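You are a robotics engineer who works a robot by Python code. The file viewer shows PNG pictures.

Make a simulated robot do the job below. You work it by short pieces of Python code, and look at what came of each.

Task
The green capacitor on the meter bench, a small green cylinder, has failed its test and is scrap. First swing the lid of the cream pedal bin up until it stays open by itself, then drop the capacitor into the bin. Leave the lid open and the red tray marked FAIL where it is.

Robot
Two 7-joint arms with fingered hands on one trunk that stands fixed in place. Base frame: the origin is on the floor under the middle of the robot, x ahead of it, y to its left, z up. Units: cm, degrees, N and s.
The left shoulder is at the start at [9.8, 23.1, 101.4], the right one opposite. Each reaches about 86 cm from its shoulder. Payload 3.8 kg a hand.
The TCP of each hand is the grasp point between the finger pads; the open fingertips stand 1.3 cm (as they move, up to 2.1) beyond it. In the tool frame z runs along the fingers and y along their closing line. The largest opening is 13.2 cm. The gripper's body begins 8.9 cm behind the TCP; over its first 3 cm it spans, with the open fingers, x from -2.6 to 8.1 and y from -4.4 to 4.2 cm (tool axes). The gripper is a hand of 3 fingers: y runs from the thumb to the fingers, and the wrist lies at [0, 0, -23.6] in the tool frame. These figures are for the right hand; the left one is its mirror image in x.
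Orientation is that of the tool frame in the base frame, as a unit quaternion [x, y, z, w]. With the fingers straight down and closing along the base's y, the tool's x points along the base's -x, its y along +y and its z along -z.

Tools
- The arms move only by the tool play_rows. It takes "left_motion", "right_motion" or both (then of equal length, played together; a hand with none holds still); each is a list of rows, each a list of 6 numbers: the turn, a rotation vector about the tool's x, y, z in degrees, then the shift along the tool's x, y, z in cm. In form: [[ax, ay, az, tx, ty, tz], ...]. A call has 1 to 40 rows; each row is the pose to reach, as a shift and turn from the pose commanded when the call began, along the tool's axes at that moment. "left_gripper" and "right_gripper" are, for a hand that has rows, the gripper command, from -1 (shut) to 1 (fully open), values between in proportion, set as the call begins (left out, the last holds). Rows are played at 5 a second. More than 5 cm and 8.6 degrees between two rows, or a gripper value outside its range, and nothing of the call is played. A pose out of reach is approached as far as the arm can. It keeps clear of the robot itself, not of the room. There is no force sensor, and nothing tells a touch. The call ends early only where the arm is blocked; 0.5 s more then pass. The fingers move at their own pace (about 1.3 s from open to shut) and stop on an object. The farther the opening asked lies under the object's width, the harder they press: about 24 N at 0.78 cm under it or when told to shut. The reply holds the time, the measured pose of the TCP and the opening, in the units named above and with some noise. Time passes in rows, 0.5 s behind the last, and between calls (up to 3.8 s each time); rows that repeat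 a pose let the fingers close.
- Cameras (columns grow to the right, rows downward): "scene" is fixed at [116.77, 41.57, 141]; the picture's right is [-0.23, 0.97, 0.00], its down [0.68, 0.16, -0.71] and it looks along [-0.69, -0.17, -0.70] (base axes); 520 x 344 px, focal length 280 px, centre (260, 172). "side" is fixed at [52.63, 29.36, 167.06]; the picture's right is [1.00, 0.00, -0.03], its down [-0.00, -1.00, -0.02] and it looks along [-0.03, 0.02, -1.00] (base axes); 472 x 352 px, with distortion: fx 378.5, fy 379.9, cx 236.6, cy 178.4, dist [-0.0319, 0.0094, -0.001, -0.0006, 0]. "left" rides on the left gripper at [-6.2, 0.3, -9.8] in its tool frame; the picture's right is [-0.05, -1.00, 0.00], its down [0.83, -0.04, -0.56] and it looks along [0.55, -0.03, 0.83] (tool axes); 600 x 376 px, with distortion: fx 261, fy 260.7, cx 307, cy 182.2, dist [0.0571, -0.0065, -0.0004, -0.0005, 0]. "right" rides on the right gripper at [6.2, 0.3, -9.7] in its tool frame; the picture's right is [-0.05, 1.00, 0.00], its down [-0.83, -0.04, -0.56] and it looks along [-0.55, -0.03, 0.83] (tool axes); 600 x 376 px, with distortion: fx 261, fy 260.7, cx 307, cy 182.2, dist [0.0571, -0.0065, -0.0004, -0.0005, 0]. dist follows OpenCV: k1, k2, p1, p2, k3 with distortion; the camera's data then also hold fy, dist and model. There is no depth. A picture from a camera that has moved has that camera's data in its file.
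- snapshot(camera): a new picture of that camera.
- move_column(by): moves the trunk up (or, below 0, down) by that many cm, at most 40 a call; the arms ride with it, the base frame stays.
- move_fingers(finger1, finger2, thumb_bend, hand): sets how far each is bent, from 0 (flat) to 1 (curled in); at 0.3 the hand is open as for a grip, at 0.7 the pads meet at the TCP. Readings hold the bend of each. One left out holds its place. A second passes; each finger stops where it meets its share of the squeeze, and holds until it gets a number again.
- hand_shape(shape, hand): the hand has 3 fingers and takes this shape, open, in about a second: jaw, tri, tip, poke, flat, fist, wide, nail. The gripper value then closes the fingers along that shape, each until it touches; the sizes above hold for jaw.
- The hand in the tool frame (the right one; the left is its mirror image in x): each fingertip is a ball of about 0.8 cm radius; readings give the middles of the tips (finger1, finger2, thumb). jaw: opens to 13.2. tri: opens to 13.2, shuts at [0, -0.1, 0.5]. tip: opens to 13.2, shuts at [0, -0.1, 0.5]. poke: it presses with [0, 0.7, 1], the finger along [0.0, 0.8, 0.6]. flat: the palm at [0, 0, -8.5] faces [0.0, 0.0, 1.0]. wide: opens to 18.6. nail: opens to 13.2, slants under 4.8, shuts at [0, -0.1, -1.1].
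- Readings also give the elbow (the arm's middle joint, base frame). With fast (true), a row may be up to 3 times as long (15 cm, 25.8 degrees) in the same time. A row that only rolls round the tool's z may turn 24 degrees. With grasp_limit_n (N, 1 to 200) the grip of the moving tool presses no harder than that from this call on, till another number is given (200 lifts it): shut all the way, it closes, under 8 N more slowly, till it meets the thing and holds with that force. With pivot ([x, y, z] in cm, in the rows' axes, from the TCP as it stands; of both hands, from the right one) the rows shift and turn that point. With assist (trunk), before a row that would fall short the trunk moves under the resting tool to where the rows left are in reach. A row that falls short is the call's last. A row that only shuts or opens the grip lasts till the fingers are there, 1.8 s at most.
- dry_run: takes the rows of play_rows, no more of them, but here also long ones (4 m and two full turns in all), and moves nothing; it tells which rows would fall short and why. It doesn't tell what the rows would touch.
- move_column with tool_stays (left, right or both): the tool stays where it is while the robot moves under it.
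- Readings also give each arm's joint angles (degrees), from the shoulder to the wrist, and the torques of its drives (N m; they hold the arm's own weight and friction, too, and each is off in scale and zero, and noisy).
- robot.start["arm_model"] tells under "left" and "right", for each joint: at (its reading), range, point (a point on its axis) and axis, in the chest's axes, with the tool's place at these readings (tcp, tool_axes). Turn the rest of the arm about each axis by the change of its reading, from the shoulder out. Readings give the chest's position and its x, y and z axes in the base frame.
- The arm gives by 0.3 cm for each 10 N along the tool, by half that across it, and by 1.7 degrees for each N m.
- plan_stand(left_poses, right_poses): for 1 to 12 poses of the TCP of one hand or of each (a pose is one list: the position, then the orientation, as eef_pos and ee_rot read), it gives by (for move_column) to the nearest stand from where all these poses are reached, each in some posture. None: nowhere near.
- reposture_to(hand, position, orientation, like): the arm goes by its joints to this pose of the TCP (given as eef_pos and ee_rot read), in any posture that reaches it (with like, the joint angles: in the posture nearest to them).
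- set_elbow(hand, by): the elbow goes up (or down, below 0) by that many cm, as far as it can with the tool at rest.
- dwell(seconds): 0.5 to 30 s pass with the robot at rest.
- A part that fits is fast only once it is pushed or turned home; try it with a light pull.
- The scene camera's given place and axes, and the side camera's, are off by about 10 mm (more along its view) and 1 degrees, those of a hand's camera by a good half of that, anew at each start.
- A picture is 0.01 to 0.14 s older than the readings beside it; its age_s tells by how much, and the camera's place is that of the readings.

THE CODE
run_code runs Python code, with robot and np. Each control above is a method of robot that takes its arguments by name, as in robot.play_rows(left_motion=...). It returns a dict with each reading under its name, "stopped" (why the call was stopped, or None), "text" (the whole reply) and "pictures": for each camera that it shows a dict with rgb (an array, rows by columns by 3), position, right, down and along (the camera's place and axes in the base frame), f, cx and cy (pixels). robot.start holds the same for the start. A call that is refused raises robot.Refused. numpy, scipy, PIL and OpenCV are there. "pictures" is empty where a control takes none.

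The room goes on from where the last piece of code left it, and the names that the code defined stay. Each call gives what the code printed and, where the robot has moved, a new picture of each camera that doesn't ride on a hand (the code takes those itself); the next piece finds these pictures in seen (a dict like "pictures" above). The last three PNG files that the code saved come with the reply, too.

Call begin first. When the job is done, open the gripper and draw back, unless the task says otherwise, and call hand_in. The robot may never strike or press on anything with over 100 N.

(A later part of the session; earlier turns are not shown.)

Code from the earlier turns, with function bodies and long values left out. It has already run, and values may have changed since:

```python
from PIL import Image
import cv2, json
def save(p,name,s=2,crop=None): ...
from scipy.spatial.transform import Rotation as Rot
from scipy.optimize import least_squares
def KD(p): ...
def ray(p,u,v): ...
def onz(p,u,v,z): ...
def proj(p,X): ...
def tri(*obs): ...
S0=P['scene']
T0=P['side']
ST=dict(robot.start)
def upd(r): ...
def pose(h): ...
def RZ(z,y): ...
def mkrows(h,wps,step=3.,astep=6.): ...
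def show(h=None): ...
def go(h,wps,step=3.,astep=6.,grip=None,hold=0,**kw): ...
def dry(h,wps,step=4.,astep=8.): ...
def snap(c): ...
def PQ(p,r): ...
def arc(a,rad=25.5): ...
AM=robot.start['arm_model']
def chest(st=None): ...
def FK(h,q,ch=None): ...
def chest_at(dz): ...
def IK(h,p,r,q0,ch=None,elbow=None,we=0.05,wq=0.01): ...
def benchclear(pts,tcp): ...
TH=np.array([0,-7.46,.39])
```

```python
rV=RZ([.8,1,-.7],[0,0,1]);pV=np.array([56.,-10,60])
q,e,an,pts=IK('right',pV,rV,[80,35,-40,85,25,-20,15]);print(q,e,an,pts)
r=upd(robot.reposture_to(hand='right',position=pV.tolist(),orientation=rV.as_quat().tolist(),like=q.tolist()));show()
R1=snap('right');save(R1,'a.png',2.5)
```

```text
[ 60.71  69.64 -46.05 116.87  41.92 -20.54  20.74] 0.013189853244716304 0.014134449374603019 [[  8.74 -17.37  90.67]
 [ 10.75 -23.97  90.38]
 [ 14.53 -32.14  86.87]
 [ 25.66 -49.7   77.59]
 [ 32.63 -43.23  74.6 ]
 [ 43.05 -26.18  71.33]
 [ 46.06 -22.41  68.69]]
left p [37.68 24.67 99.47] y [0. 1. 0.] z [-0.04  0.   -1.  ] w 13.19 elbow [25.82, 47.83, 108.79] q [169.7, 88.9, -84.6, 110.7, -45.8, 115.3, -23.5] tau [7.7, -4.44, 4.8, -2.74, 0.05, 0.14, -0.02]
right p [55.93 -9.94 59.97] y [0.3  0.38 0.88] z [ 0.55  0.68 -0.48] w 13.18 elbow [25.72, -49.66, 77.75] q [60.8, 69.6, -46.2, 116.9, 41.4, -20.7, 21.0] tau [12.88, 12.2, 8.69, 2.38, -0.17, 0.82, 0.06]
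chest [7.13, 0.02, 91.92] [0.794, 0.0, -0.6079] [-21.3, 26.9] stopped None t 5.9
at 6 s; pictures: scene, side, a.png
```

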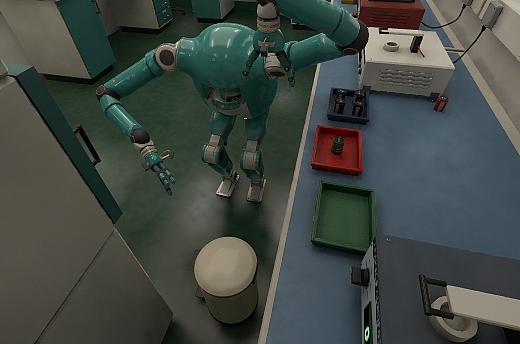

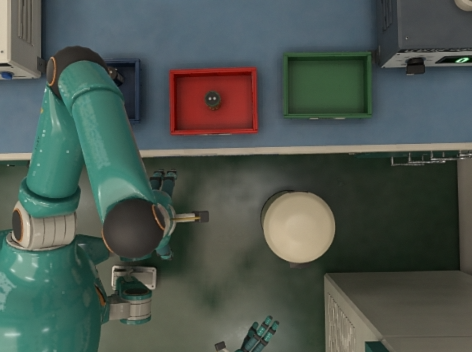

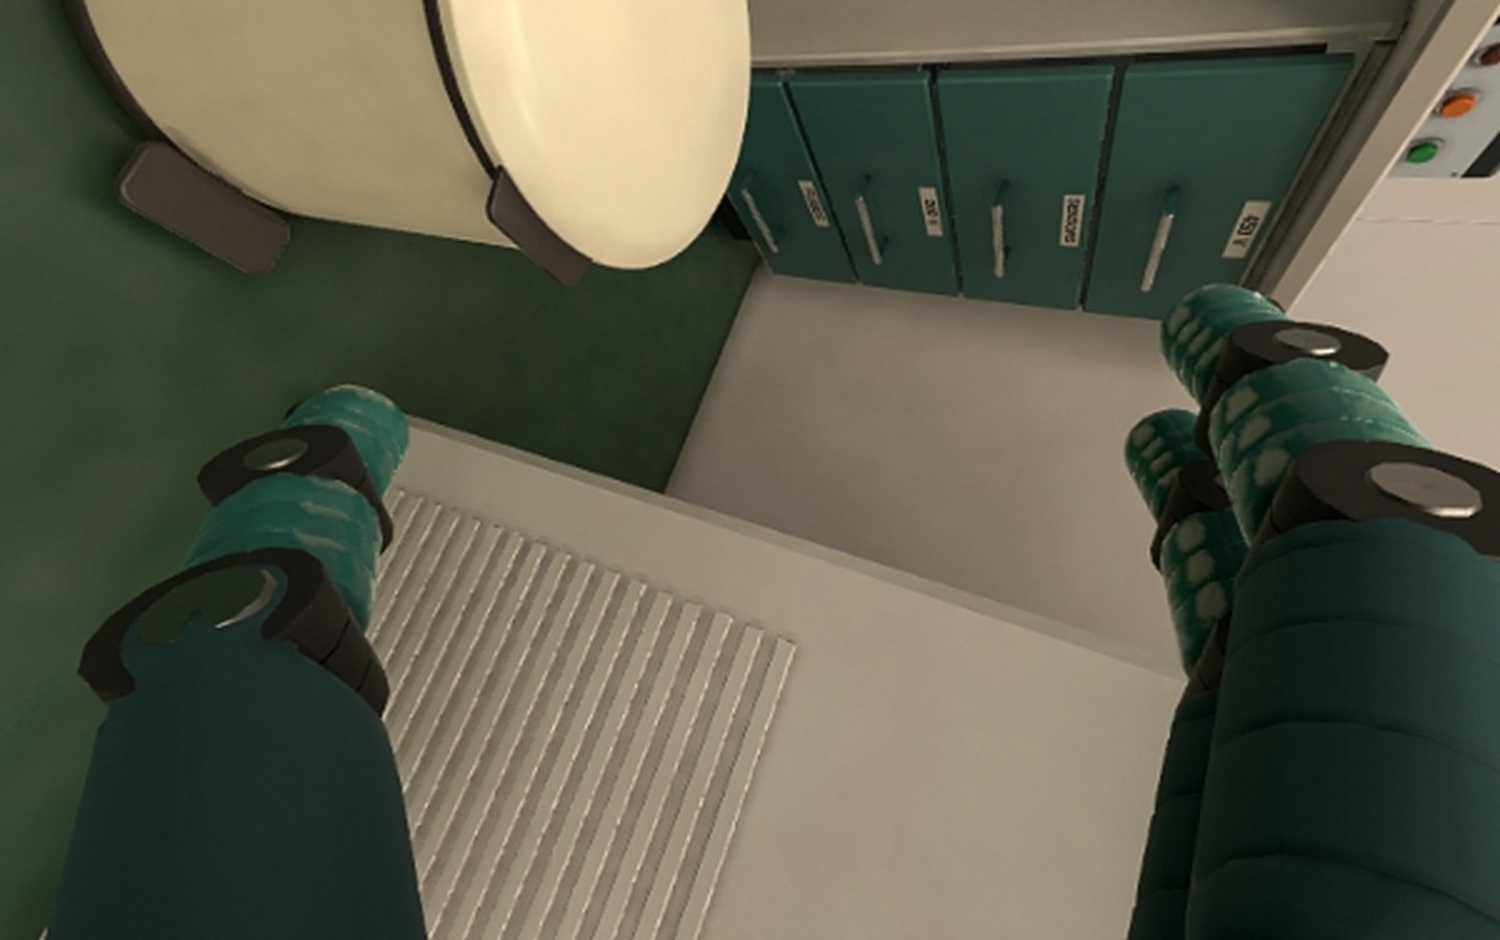

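```python
qL=[160,48,-30,90,-46,80,-24]
for dz in(-8,-21):
    p,r,pts=FK('left',qL,chest_at(dz));print('el',pts[3],'wr',pts[5],'tcp',p,benchclear(pts,p))
p,r,pts=FK('left',qL)
q0=np.array(ST['left_joint angles'])
for s in np.linspace(0,1,6):
    pp,rr,pt=FK('left',q0+(np.array(qL)-q0)*s);print(pp,pt[3])
rr=upd(robot.reposture_to(hand='left',position=p.tolist(),orientation=r.as_quat().tolist(),like=qL));show()
```

```text
el [ 36.19  29.53 113.31] wr [ 28.36  13.35 137.21] tcp [ 22.54  -6.16 125.2 ] [11.4, 22.1, 50.1]
el [41.2  29.53 97.16] wr [ 36.5   13.35 121.86] tcp [ 29.18  -6.16 110.7 ] [5.4, 8.8, 37.4]
[37.65 24.71 99.36] [ 25.72  47.71 108.96]
[ 38.54  16.94 103.72] [ 28.27  44.55 110.96]
[ 37.13   9.03 108.42] [ 30.62  41.07 112.39]
[ 33.5    1.94 113.5 ] [ 32.74  37.35 113.25]
[ 28.27  -3.35 119.08] [ 34.6   33.49 113.56]
[ 22.5   -6.14 125.24] [ 36.16  29.55 113.35]
left p [ 22.3   -6.17 125.23] y [ 0.65  0.25 -0.72] z [-0.25 -0.83 -0.51] w 13.19 elbow [36.57, 29.4, 113.02] q [159.4, 47.4, -28.8, 90.4, -47.0, 80.3, -22.8] tau [8.75, 1.83, 3.07, -2.46, -0.19, -0.81, -0.01]
right p [56.05 -9.96 60.14] y [0.3  0.38 0.88] z [ 0.55  0.69 -0.48] w 13.18 elbow [25.96, -49.55, 77.8] q [61.0, 69.7, -46.5, 116.8, 41.8, -20.5, 20.8] tau [12.44, 11.09, 8.01, 2.13, -0.09, 1.02, 0.04]
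chest [7.18, -0.02, 92.02] [0.7944, 0.0001, -0.6073] [-21.3, 26.9] stopped None t 8.2
at 8 s; pictures: scene, side
```

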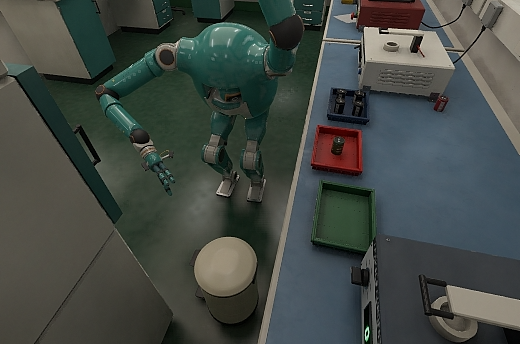

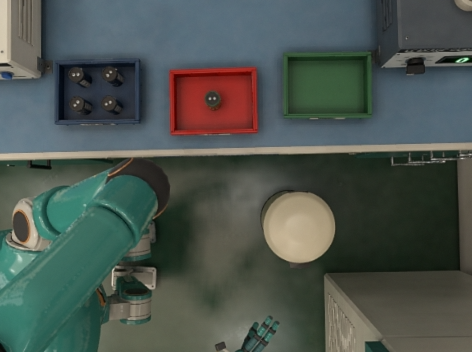

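```python
r=upd(robot.move_column(by=-11)); show()
p,rr,pts=FK('left',ST['left_joint angles']);print(benchclear(pts,p))
R2=snap('right');save(R2,'a.png',2.5)
```

```text
left p [ 22.35  -6.16 114.32] y [ 0.65  0.25 -0.72] z [-0.25 -0.83 -0.51] w 13.19 elbow [39.82, 26.6, 101.97] q [168.4, 42.2, -23.4, 90.6, -52.8, 84.3, -14.6] tau [8.51, 1.64, 2.76, -2.5, -0.29, -0.79, 0.0]
right p [ 55.96 -10.01  49.13] y [0.3  0.37 0.88] z [ 0.54  0.69 -0.48] w 13.18 elbow [25.56, -50.24, 63.2] q [55.0, 68.8, -32.4, 123.9, 43.7, -27.0, 15.1] tau [10.21, 11.29, 7.27, 2.67, -0.17, 1.06, -0.02]
chest [10.52, -0.04, 80.22] [0.7155, 0.0, -0.6986] [-10.3, 37.9] stopped None t 10.2
[6.3, 14.4, 40.9]
at 10 s; pictures: scene, side, a.png
```

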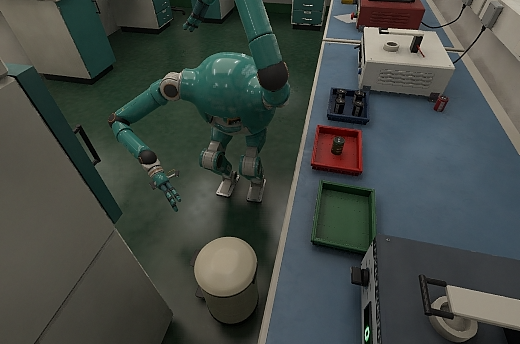

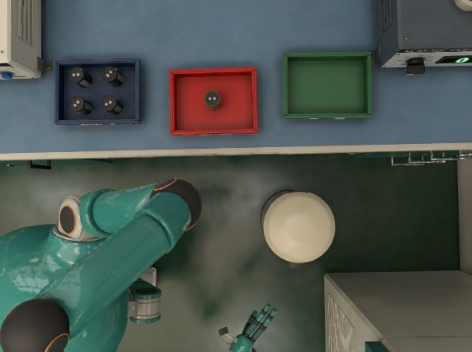

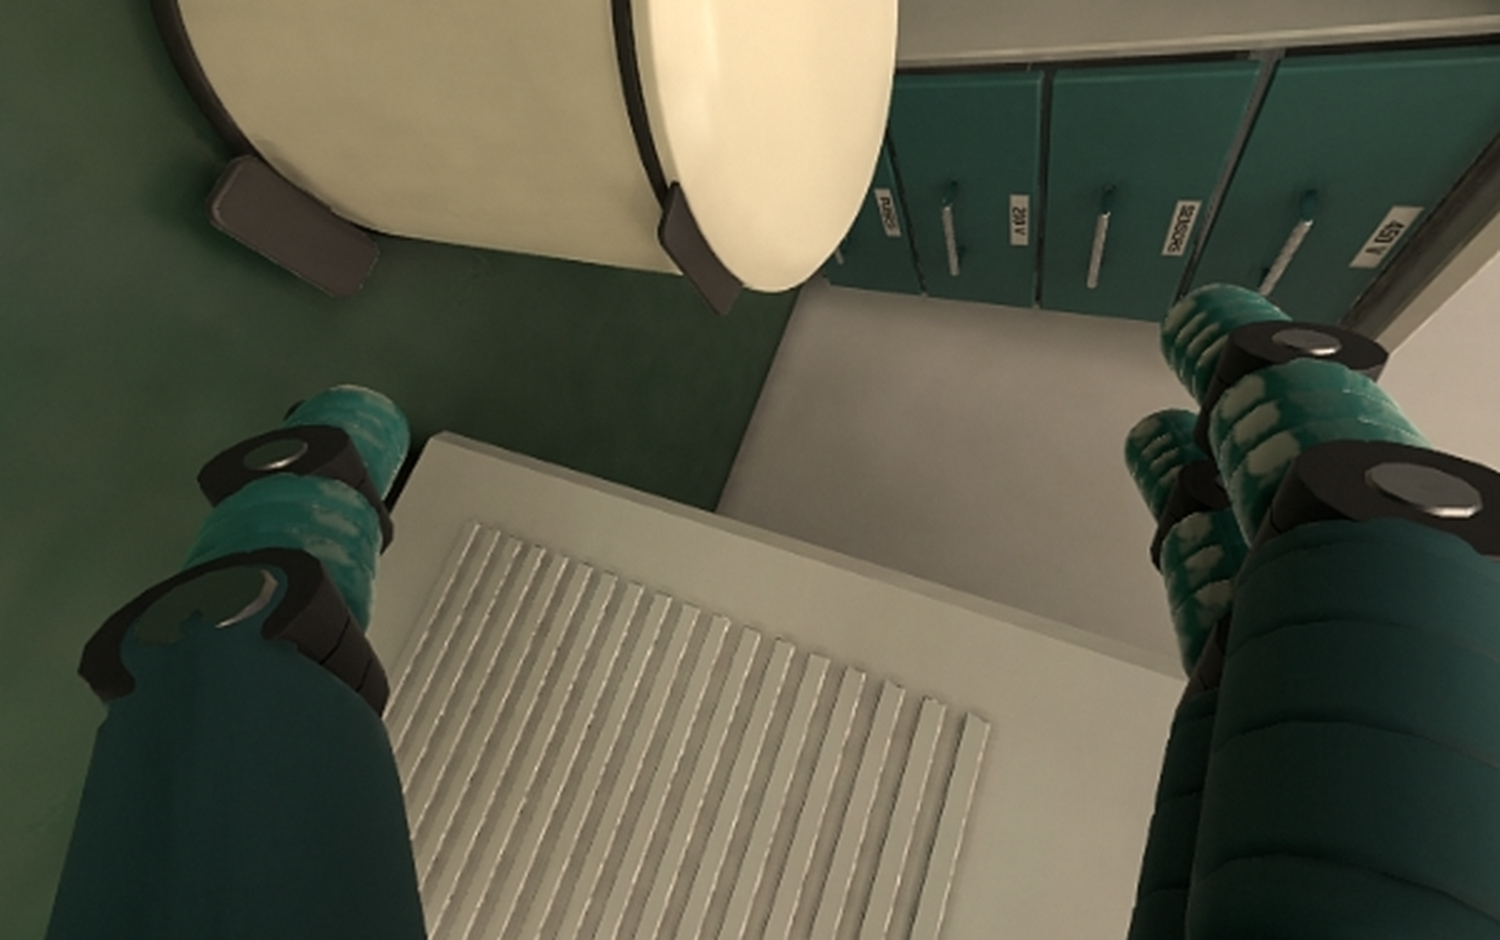

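```python
s=2.5
def px(u,v,s=2.5): return ((u+.5)/s-.5,(v+.5)/s-.5)
print('near outer',tri((R1,*px(489,210)),(R2,*px(661,234))))
print('near inner',tri((R1,*px(501,168)),(R2,*px(678,182))))
print('far outer',tri((R1,*px(571,287)),(R2,*px(724,315))))
print('far inner',tri((R1,*px(591,260)),(R2,*px(744,288))))
rW=RZ([.8,1,-.3],[0,0,1])
print(proj(R2,pose('right')[0]+pose('right')[1].apply(ST['right_fingertips']))*2.5)
go('right',[([64,-6,44],rW)],step=2.5)
R3=snap('right');save(R3,'a.png',2.5)
```

```text
near outer (array([66.59,  1.19, 35.17]), [0.02, 0.02])
near inner (array([65.72,  3.13, 35.73]), [0.09, 0.09])
far outer (array([73.27,  1.11, 35.31]), [0.05, 0.05])
far inner (array([73.49,  3.09, 35.67]), [0.05, 0.05])
[[1226.    352.66]
 [1180.48  476.72]
 [ 353.99  460.82]]
right p [63.99 -5.86 44.04] y [0.14 0.18 0.97] z [ 0.61  0.76 -0.23] w 13.18 elbow [30.27, -44.39, 58.91] q [66.4, 56.5, -48.2, 96.6, 44.6, 1.4, 6.0] tau [14.36, 10.09, 8.0, 2.98, -0.05, 0.99, 0.0]
chest [10.52, -0.04, 80.22] [0.7155, 0.0, -0.6987] [-10.3, 37.9] stopped None t 11.6
at 12 s; pictures: scene, side, a.png
```

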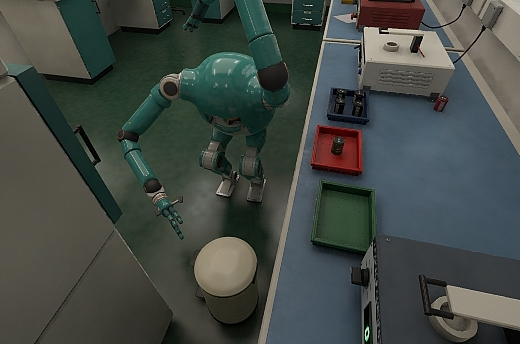

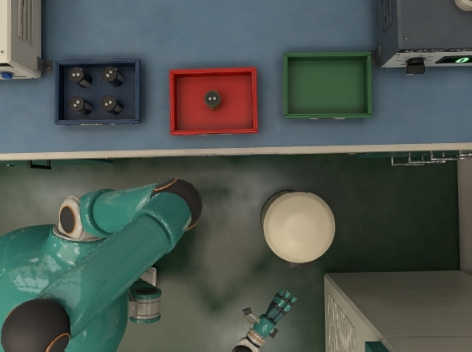

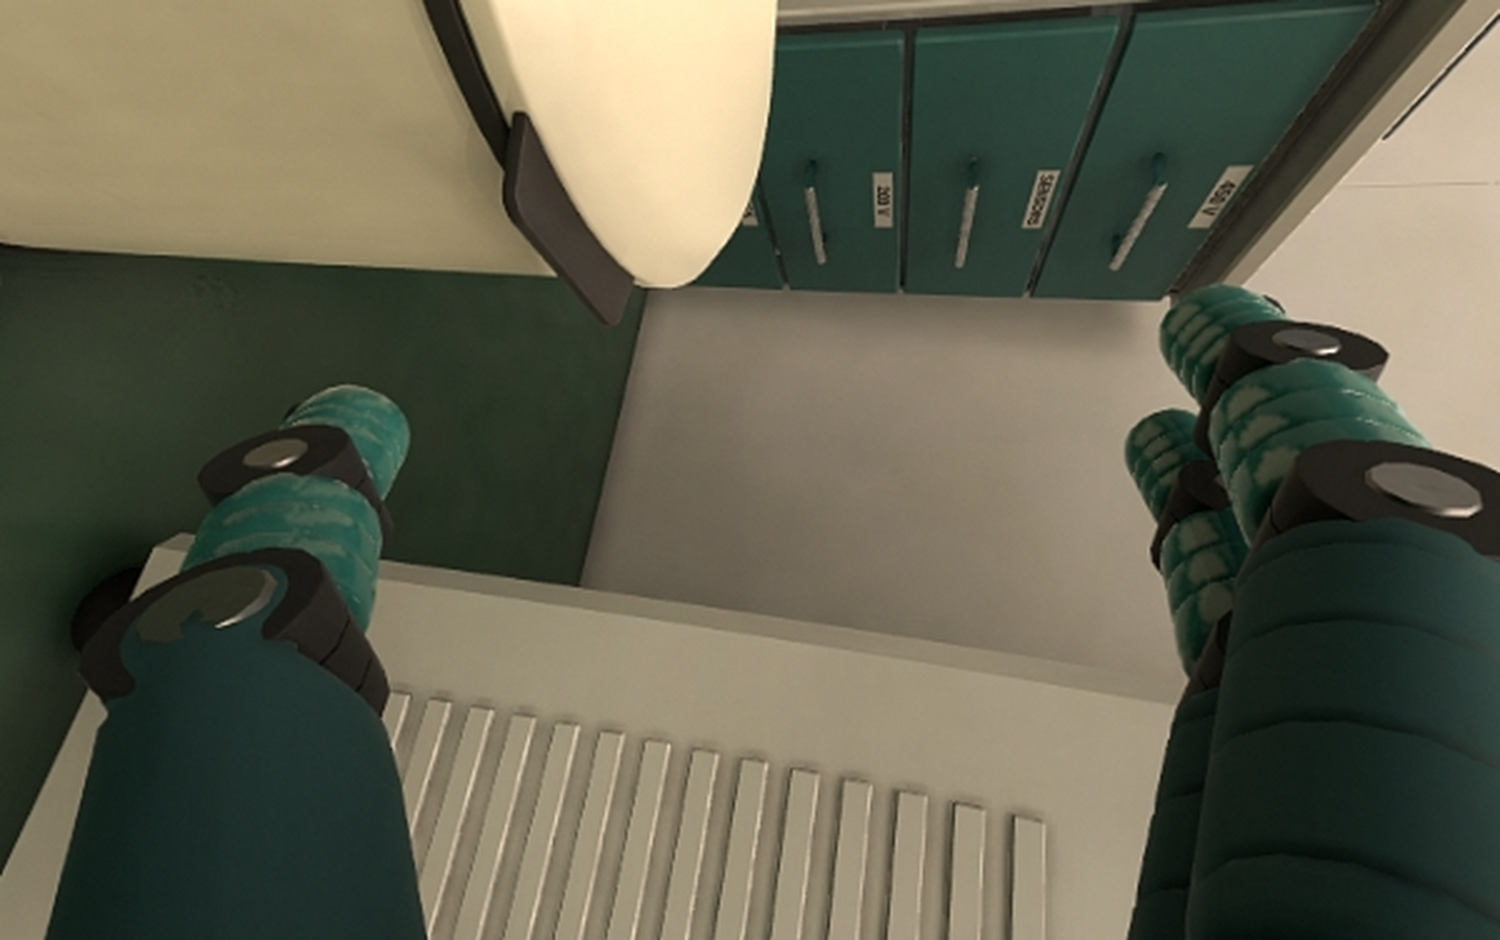

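```python
print('near outer',tri((R1,*px(489,210)),(R2,*px(661,234)),(R3,*px(513,216))))
print('near inner',tri((R1,*px(501,168)),(R2,*px(678,182)),(R3,*px(524,113))))
print('far outer',tri((R1,*px(571,287)),(R2,*px(724,315)),(R3,*px(614,322))))
print('far inner',tri((R1,*px(591,260)),(R2,*px(744,288)),(R3,*px(635,279))))
# black ring lower edge points & wall silhouettes
ring=[(R1,[(424,2),(432,50),(448,95),(468,140),(487,175)]),(R2,[(613,2),(616,60),(626,115),(642,165),(658,200)]),(R3,[(423,2),(445,60),(472,115),(500,165)])]
sil=[(R1,[(320,220),(500,246)]),(R2,[(400,237),(670,273)]),(R3,[(50,250),(300,261),(545,275)])]
def f(x):
    cx,cy,rr,z,rw=x;e=[]
    for p,pts in ring:
        for u,v in pts:
            X=onz(p,*px(u,v),z);e.append(np.hypot(X[0]-cx,X[1]-cy)-rr)
    for p,pts in sil:
        for u,v in pts:
            o,d=ray(p,*px(u,v));n=np.array([-d[1],d[0]]);n/=np.linalg.norm(n);e.append(abs(n@(np.array([cx,cy])-o[:2]))-rw)
    e.append((rr-12.2)*1.);e.append((cx-69.7)*.3)
    return e
s_=least_squares(f,[69,15,12,35,11.8]);print(s_.x,s_.fun)
print('side lid radius',np.linalg.norm(onz(T0,240+190/8,170+460/8,35.5)-onz(T0,240+763/8,170+460/8,35.5))/2,[onz(T0,240+u/8,170+v/8,35.5) for u,v in[(477,743),(477,785),(477,172),(400,785),(555,785)]])
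```

```text
near outer (array([66.66,  1.1 , 35.21]), [0.1, 0.13, 0.23])
near inner (array([65.69,  3.14, 35.72]), [0.12, 0.06, 0.07])
far outer (array([73.14,  1.11, 35.4 ]), [0.11, 0.02, 0.12])
far inner (array([73.42,  3.11, 35.69]), [0.01, 0.11, 0.1])
[69.69 14.95 12.18 33.9  12.02] [-0.08  0.05 -0.02 -0.03  0.03 -0.12  0.09  0.14  0.05 -0.07 -0.01  0.04 -0.02 -0.06  0.22  0.09  0.02 -0.07 -0.02 -0.16 -0.09 -0.02 -0.  ]
side lid radius 12.372964902741117 [array([70.94,  2.52, 35.5 ]), array([70.94,  0.71, 35.5 ]), array([70.97, 27.13, 35.5 ]), array([67.62,  0.7 , 35.5 ]), array([74.31,  0.72, 35.5 ])]
at 12 s; pictures: none, as the robot has not moved
```

```python
rW=RZ([.8,1,-.25],[0,0,1])
def tp(t,r=None):
    r=r or rW
    return (np.array(t,float)-r.apply(TH),r)
def thumb():
    p,r=pose('right');return p+r.apply(ST['right_fingertips'][2])
def overlay(p,pts,name,s=2.5,crop=None):
    im=cv2.resize(np.ascontiguousarray(p['rgb']).astype('uint8'),None,fx=s,fy=s,interpolation=cv2.INTER_CUBIC)
    for u,v in proj(p,pts): cv2.circle(im,(int((u+.5)*s),int((v+.5)*s)),1,(255,0,0),-1)
    im=Image.fromarray(im)
    if crop: im=im.crop([int(c*s) for c in crop])
    im.save(name)
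def ball(p,c,rad=.8):
    d=c-np.array(p['position']);d/=np.linalg.norm(d);a=np.cross(d,[0,0,1]);a/=np.linalg.norm(a);b=np.cross(d,a)
    return [c+rad*(a*np.cos(t)+b*np.sin(t)) for t in np.linspace(0,6.28,30)]
go('right',[tp([66,-3,33.2]),tp([67.5,-1.2,33.2])],step=1.5)
print(thumb())
R4=snap('right')
tab=[[x,1.0,z] for x in np.linspace(66.2,73.3,15) for z in(35.1,35.7)]
rg=[[69.7+12.18*np.cos(t),14.95+12.18*np.sin(t),33.9] for t in np.radians(np.linspace(200,300,40))]
overlay(R4,ball(R4,thumb())+tab+rg,'a.png',4,(0,0,330,260))
```

```text
right p [68.23 -0.47 40.57] y [0.12 0.15 0.98] z [ 0.61  0.77 -0.19] w 13.18 elbow [34.18, -37.72, 57.32] q [76.4, 45.5, -57.7, 78.4, 43.0, 9.7, 8.3] tau [17.32, 8.01, 7.45, 3.17, 0.04, 0.96, 0.03]
chest [10.53, -0.04, 80.21] [0.7154, 0.0, -0.6987] [-10.3, 37.9] stopped None t 13.2
[67.6  -1.29 33.17]
at 13 s; pictures: scene, side, a.png
```

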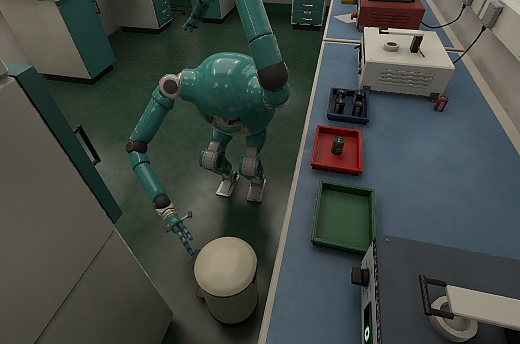

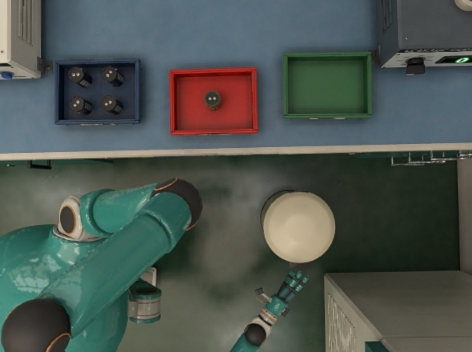

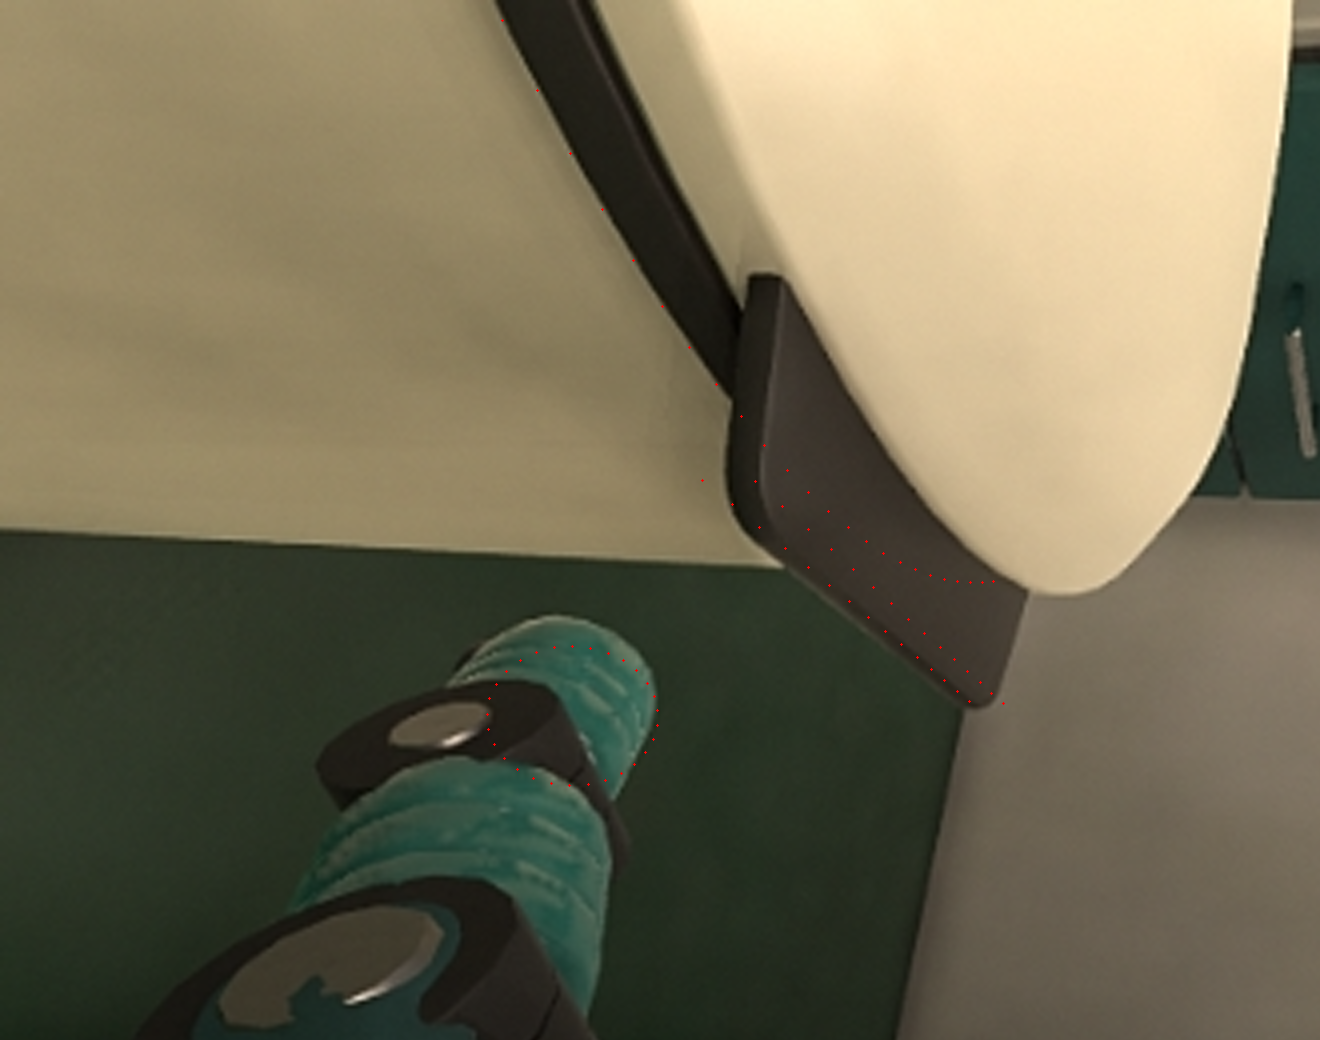

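```python
go('right',[tp([68.9,1.5,33.2])],step=.8)
print(thumb());R5=snap('right')
overlay(R5,ball(R5,thumb())+tab+rg,'a.png',4,(0,0,330,260))
go('right',[tp([68.9,1.55,35.]),tp([68.9,1.9,37.5])],step=.7)
print(thumb());R6=snap('right');save(R6,'b.png',2.5)
```

```text
right p [69.56  2.18 40.42] y [0.12 0.15 0.98] z [ 0.61  0.77 -0.19] w 13.18 elbow [35.85, -34.97, 57.28] q [79.4, 41.3, -58.6, 73.7, 42.6, 9.1, 8.6] tau [19.4, 6.49, 7.41, 3.04, 0.03, 0.94, 0.03]
chest [10.53, -0.04, 80.21] [0.7154, 0.0, -0.6987] [-10.3, 37.9] stopped None t 14.4
[68.93  1.36 33.02]
right p [69.59  2.7  45.01] y [0.12 0.15 0.98] z [ 0.61  0.77 -0.19] w 13.18 elbow [35.27, -36.43, 57.13] q [78.0, 42.9, -51.8, 82.6, 42.5, -0.1, 7.2] tau [20.58, 5.57, 7.64, 3.81, 0.09, 1.59, 0.09]
chest [10.54, -0.04, 80.21] [0.7153, 0.0, -0.6988] [-10.3, 37.9] stopped None t 16.2
[68.96  1.86 37.61]
at 16 s; pictures: scene, side, a.png, b.png
```

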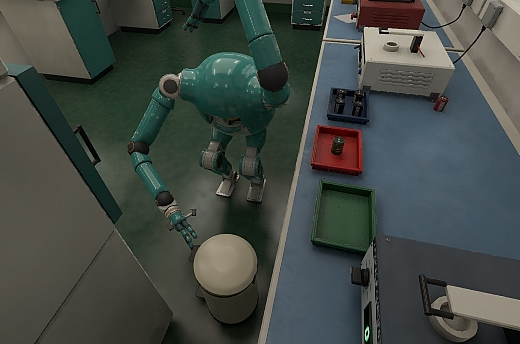

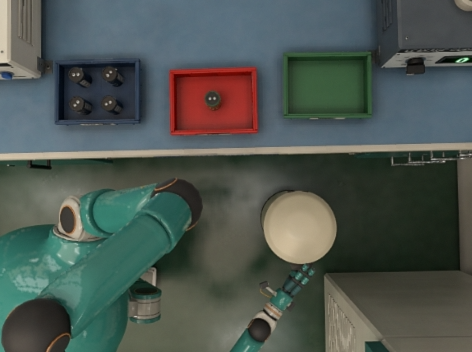

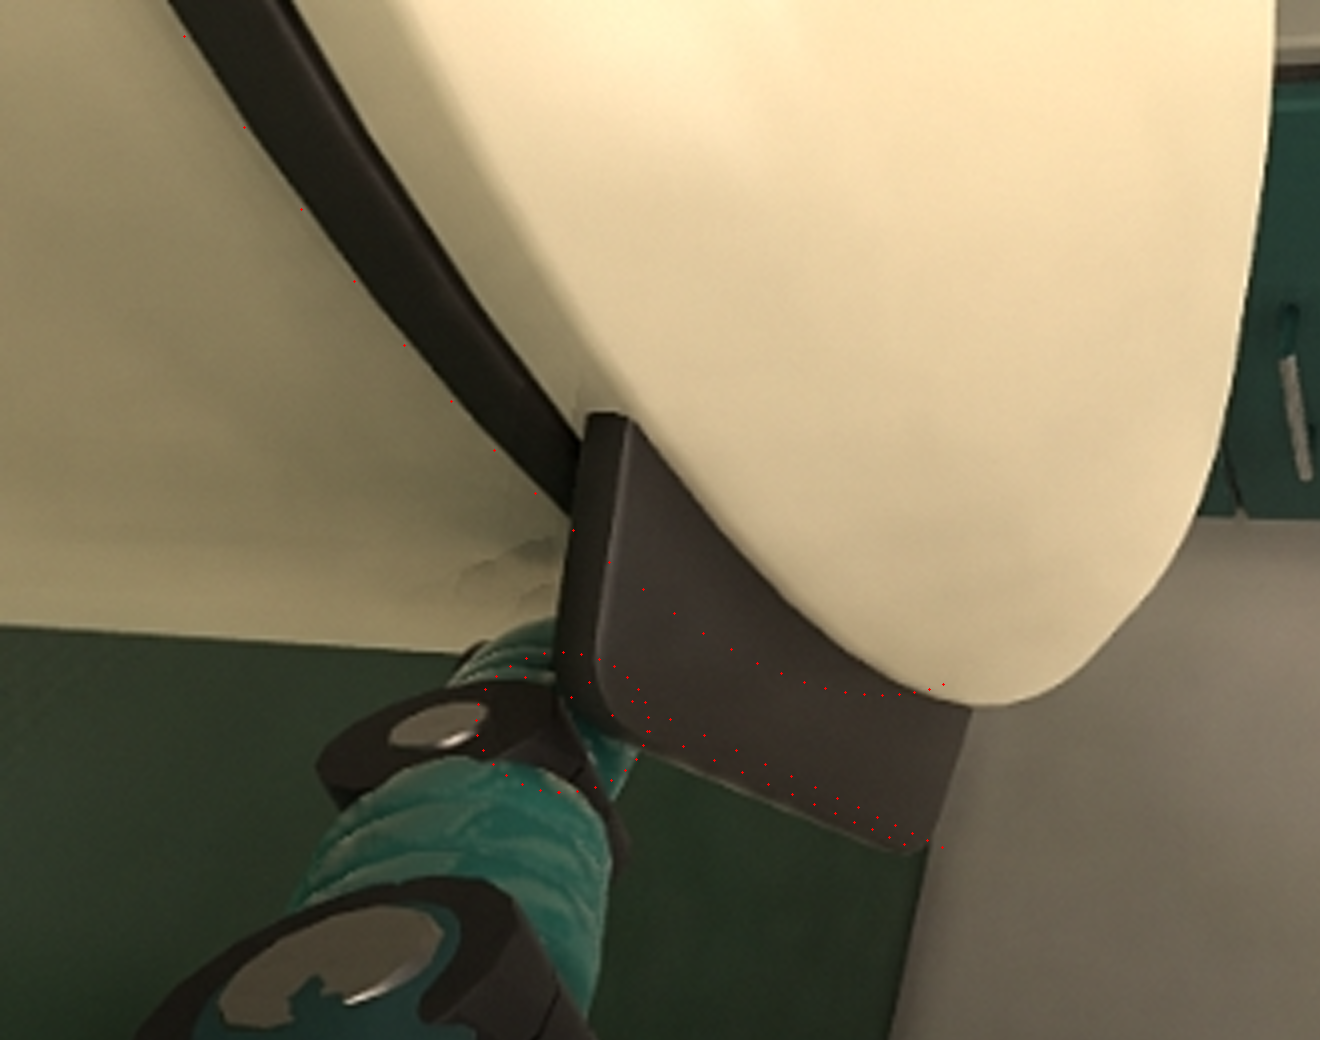

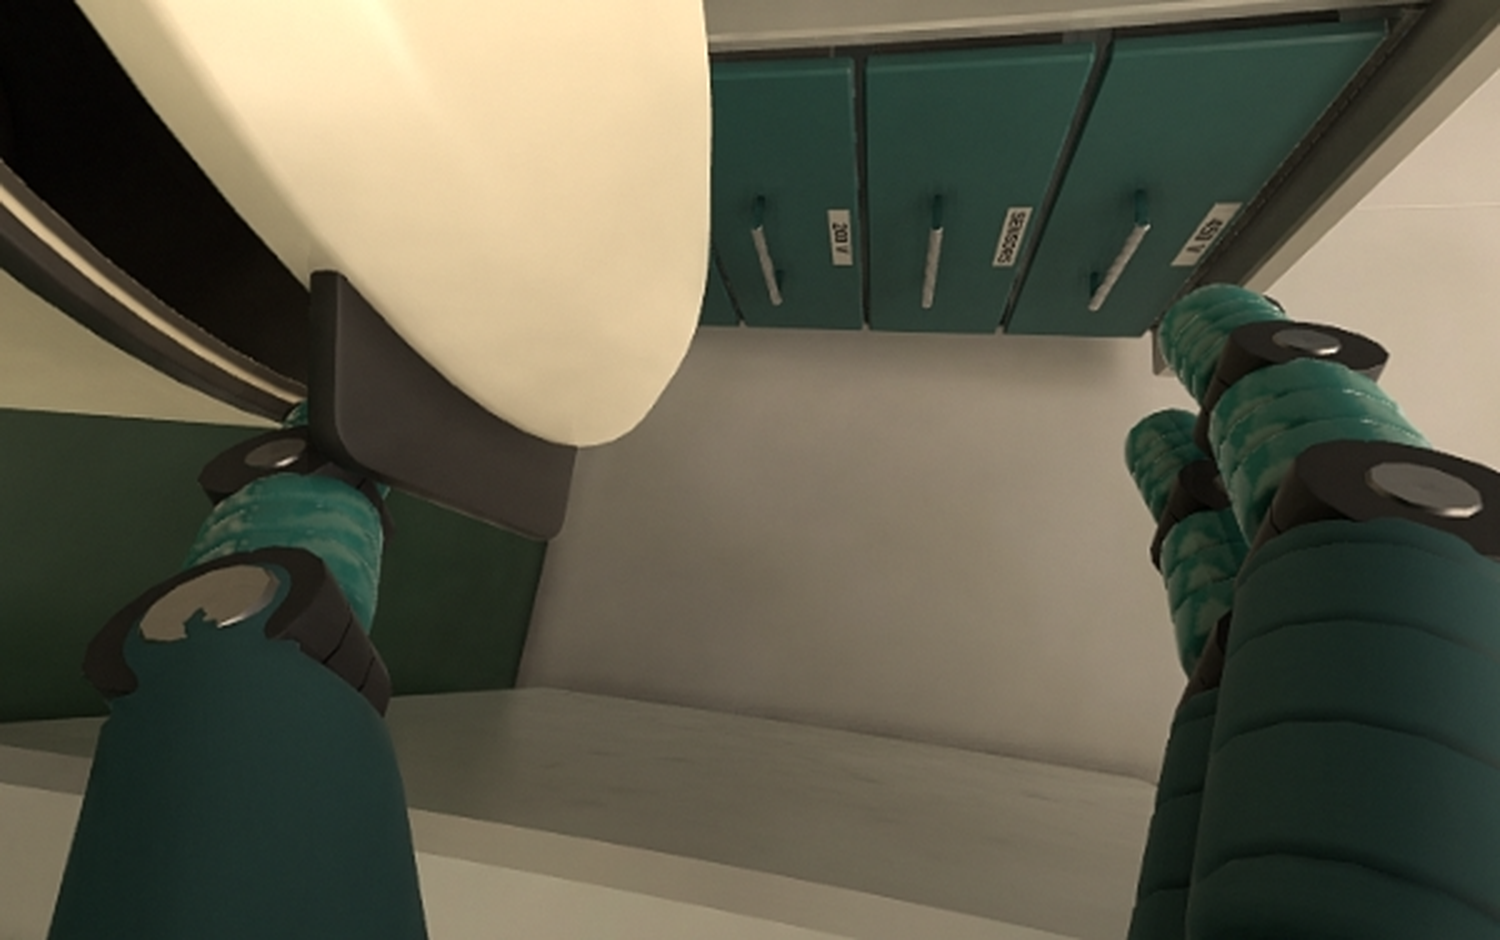

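```python
H=np.array([69.2,27.3,35.])
go('right',[tp(arc(a,rad)) for a,rad in[(10,25.3),(15,25),(20,24.7),(25,24.3),(30,24),(35,23.7),(40,23.5),(45,23.5),(50,23.5)]],step=1.2)
print(thumb());R7=snap('right');save(R7,'a.png',2.5)
```

```text
right p [69.86 13.08 60.46] y [0.12 0.15 0.98] z [ 0.61  0.77 -0.19] w 13.09 elbow [38.34, -28.42, 57.15] q [85.4, 29.1, -36.7, 93.3, 31.4, -30.6, 13.0] tau [21.65, 2.32, 7.08, 4.6, -0.1, 1.24, 0.07]
chest [10.54, -0.04, 80.21] [0.7153, 0.0, -0.6988] [-10.3, 37.9] stopped None t 20.2
[69.19 12.29 53.06]
at 20 s; pictures: scene, side, a.png
```

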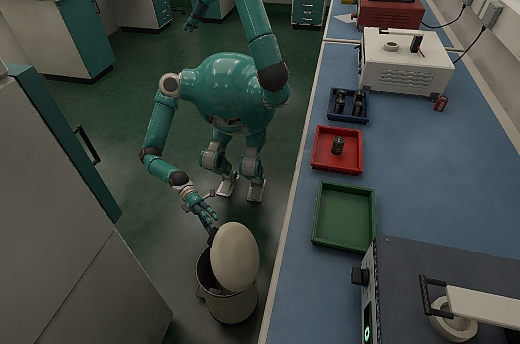

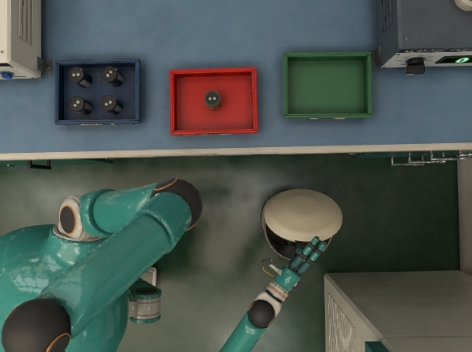

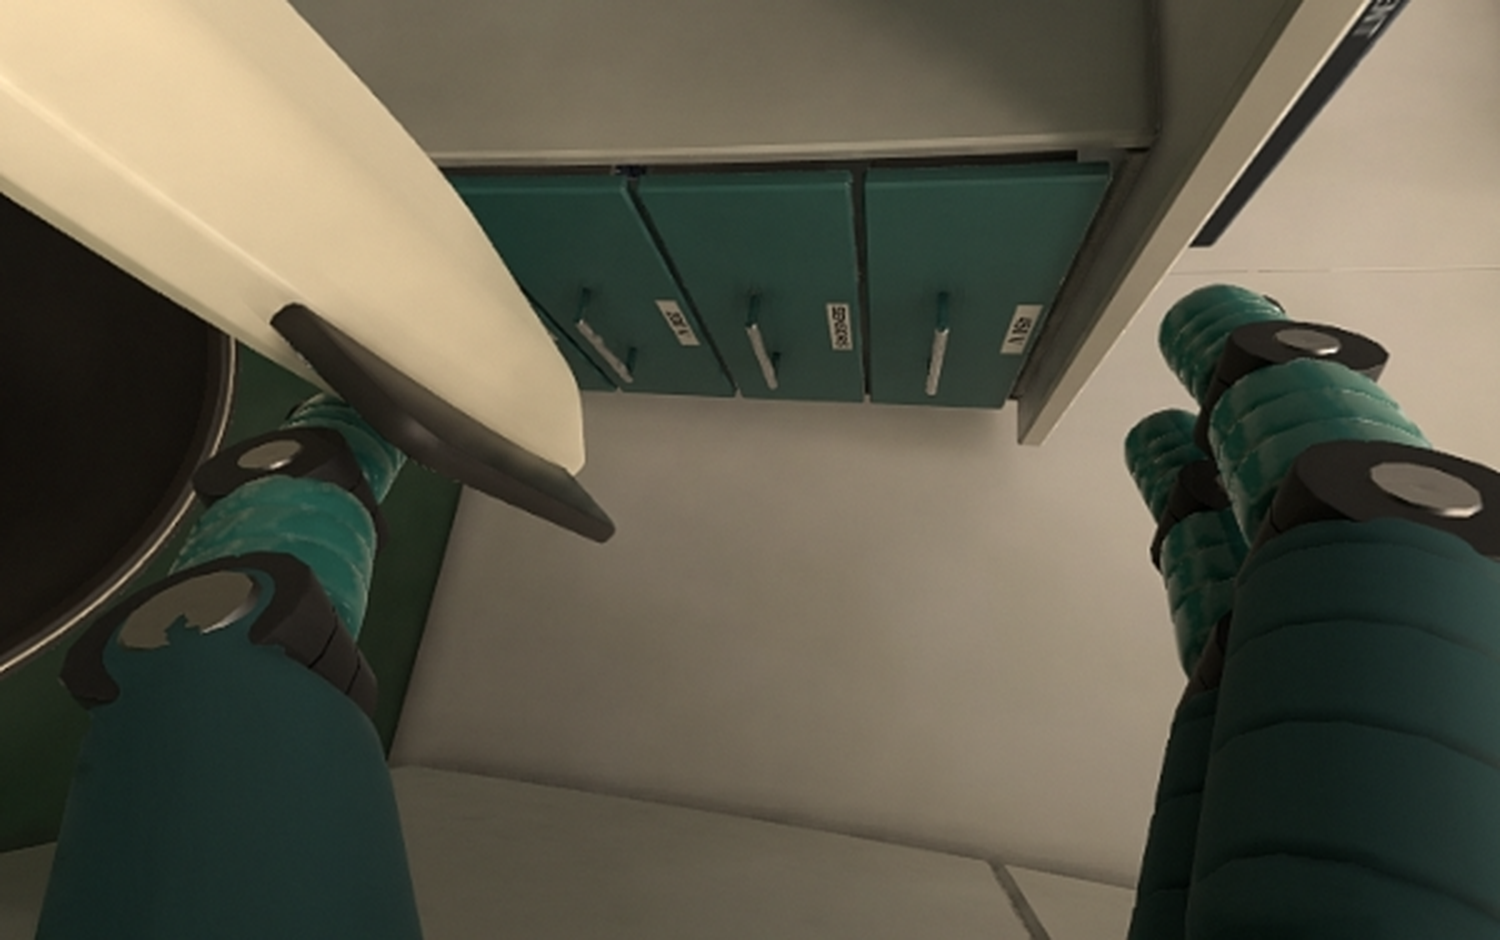

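```python
print(ST['right_bend'],ST['right_fingertips'])
def cmp(name,s=6):
    a=np.hstack([S0['rgb'][190:335,170:290],seen['scene']['rgb'][190:335,170:290]])
    Image.fromarray(a).resize((a.shape[1]*s,a.shape[0]*s),Image.LANCZOS).save(name)
cmp('b.png')
go('right',[tp(arc(a,rad)) for a,rad in[(55,23.5),(60,23.5),(65,23.5),(70,23.5),(74,23.5),(78,23.5)]],step=1.2)
print(thumb(),ST['right_bend'],ST['right_fingertips']);R8=snap('right');save(R8,'a.png',2.5)
```

```text
[0.3, 0.3, 0.31] [[1.25, 7.45, 0.5], [-1.2, 7.44, 0.46], [-0.01, -7.46, 0.39]]
right p [69.96 23.22 65.31] y [0.12 0.16 0.98] z [ 0.61  0.76 -0.2 ] w 13.17 elbow [40.5, -18.7, 59.79] q [95.7, 14.4, -36.4, 82.6, 22.7, -36.9, 16.2] tau [23.91, -1.15, 5.81, 4.21, -0.19, 0.99, 0.06]
chest [10.53, -0.05, 80.21] [0.7154, 0.0001, -0.6988] [-10.3, 37.9] stopped None t 23.1
[69.31 22.35 57.92] [0.3, 0.3, 0.3] [[1.25, 7.45, 0.5], [-1.2, 7.44, 0.46], [-0.01, -7.46, 0.39]]
at 23 s; pictures: scene, side, b.png, a.png
```

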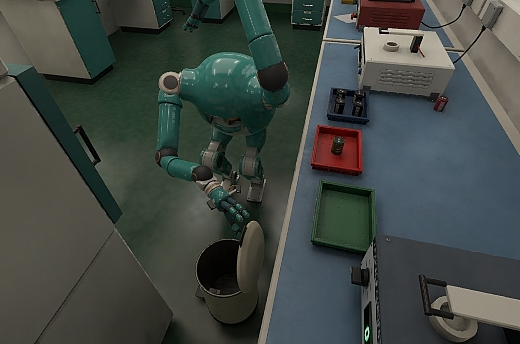

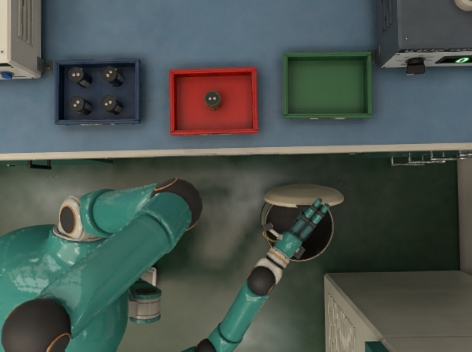

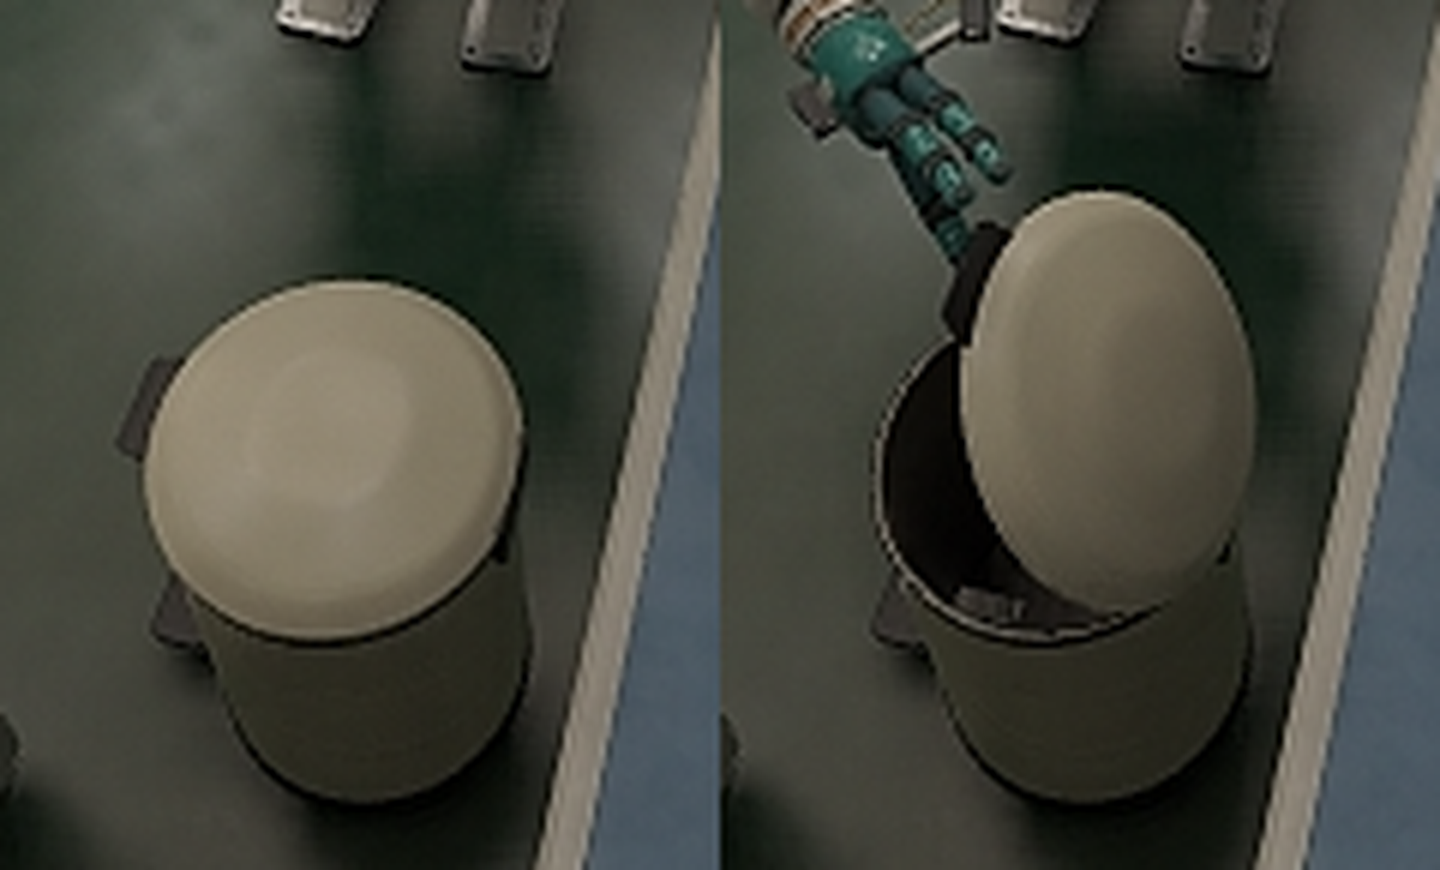

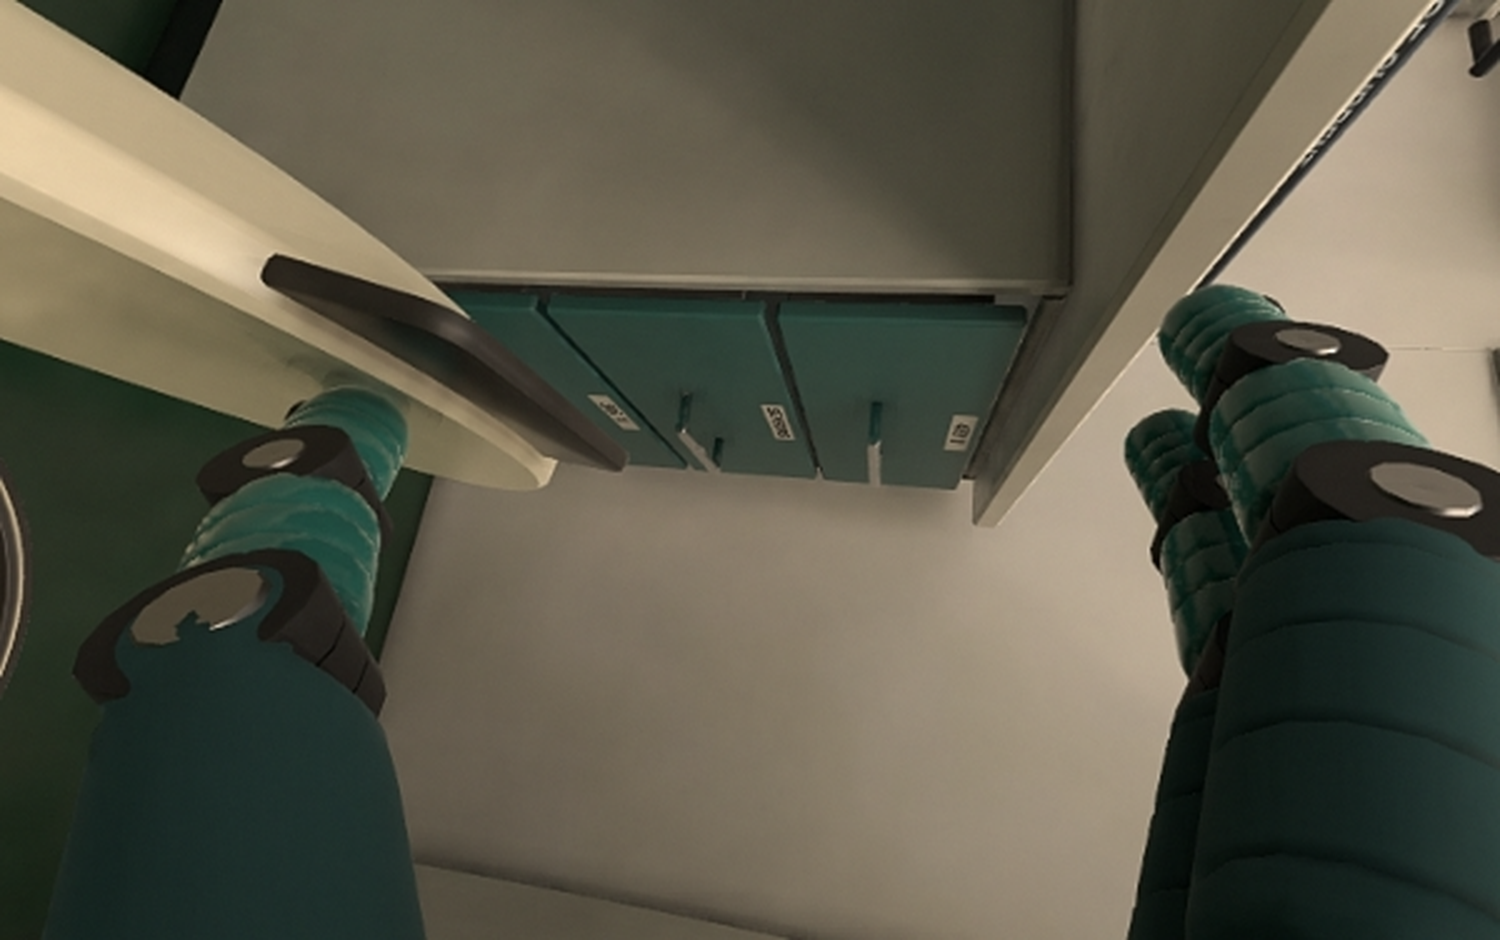

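```python
go('right',[tp(arc(a,rad)) for a,rad in[(82,23.2),(86,23),(90,22.8)]],step=.6,hold=3)
print(thumb(),ST['right_bend']);R9=snap('right');save(R9,'a.png',2.5)
```

```text
right p [69.87 28.13 65.34] y [0.12 0.14 0.98] z [ 0.61  0.77 -0.19] w 13.17 elbow [40.47, -14.38, 60.89] q [98.9, 6.9, -36.4, 73.2, 18.3, -34.0, 17.1] tau [23.42, -1.98, 4.92, 4.51, -0.16, 1.02, 0.05]
chest [10.53, -0.04, 80.21] [0.7154, 0.0, -0.6988] [-10.3, 37.9] stopped None t 25.6
[69.21 27.35 57.94] [0.3, 0.3, 0.3]
at 26 s; pictures: scene, side, a.png
```

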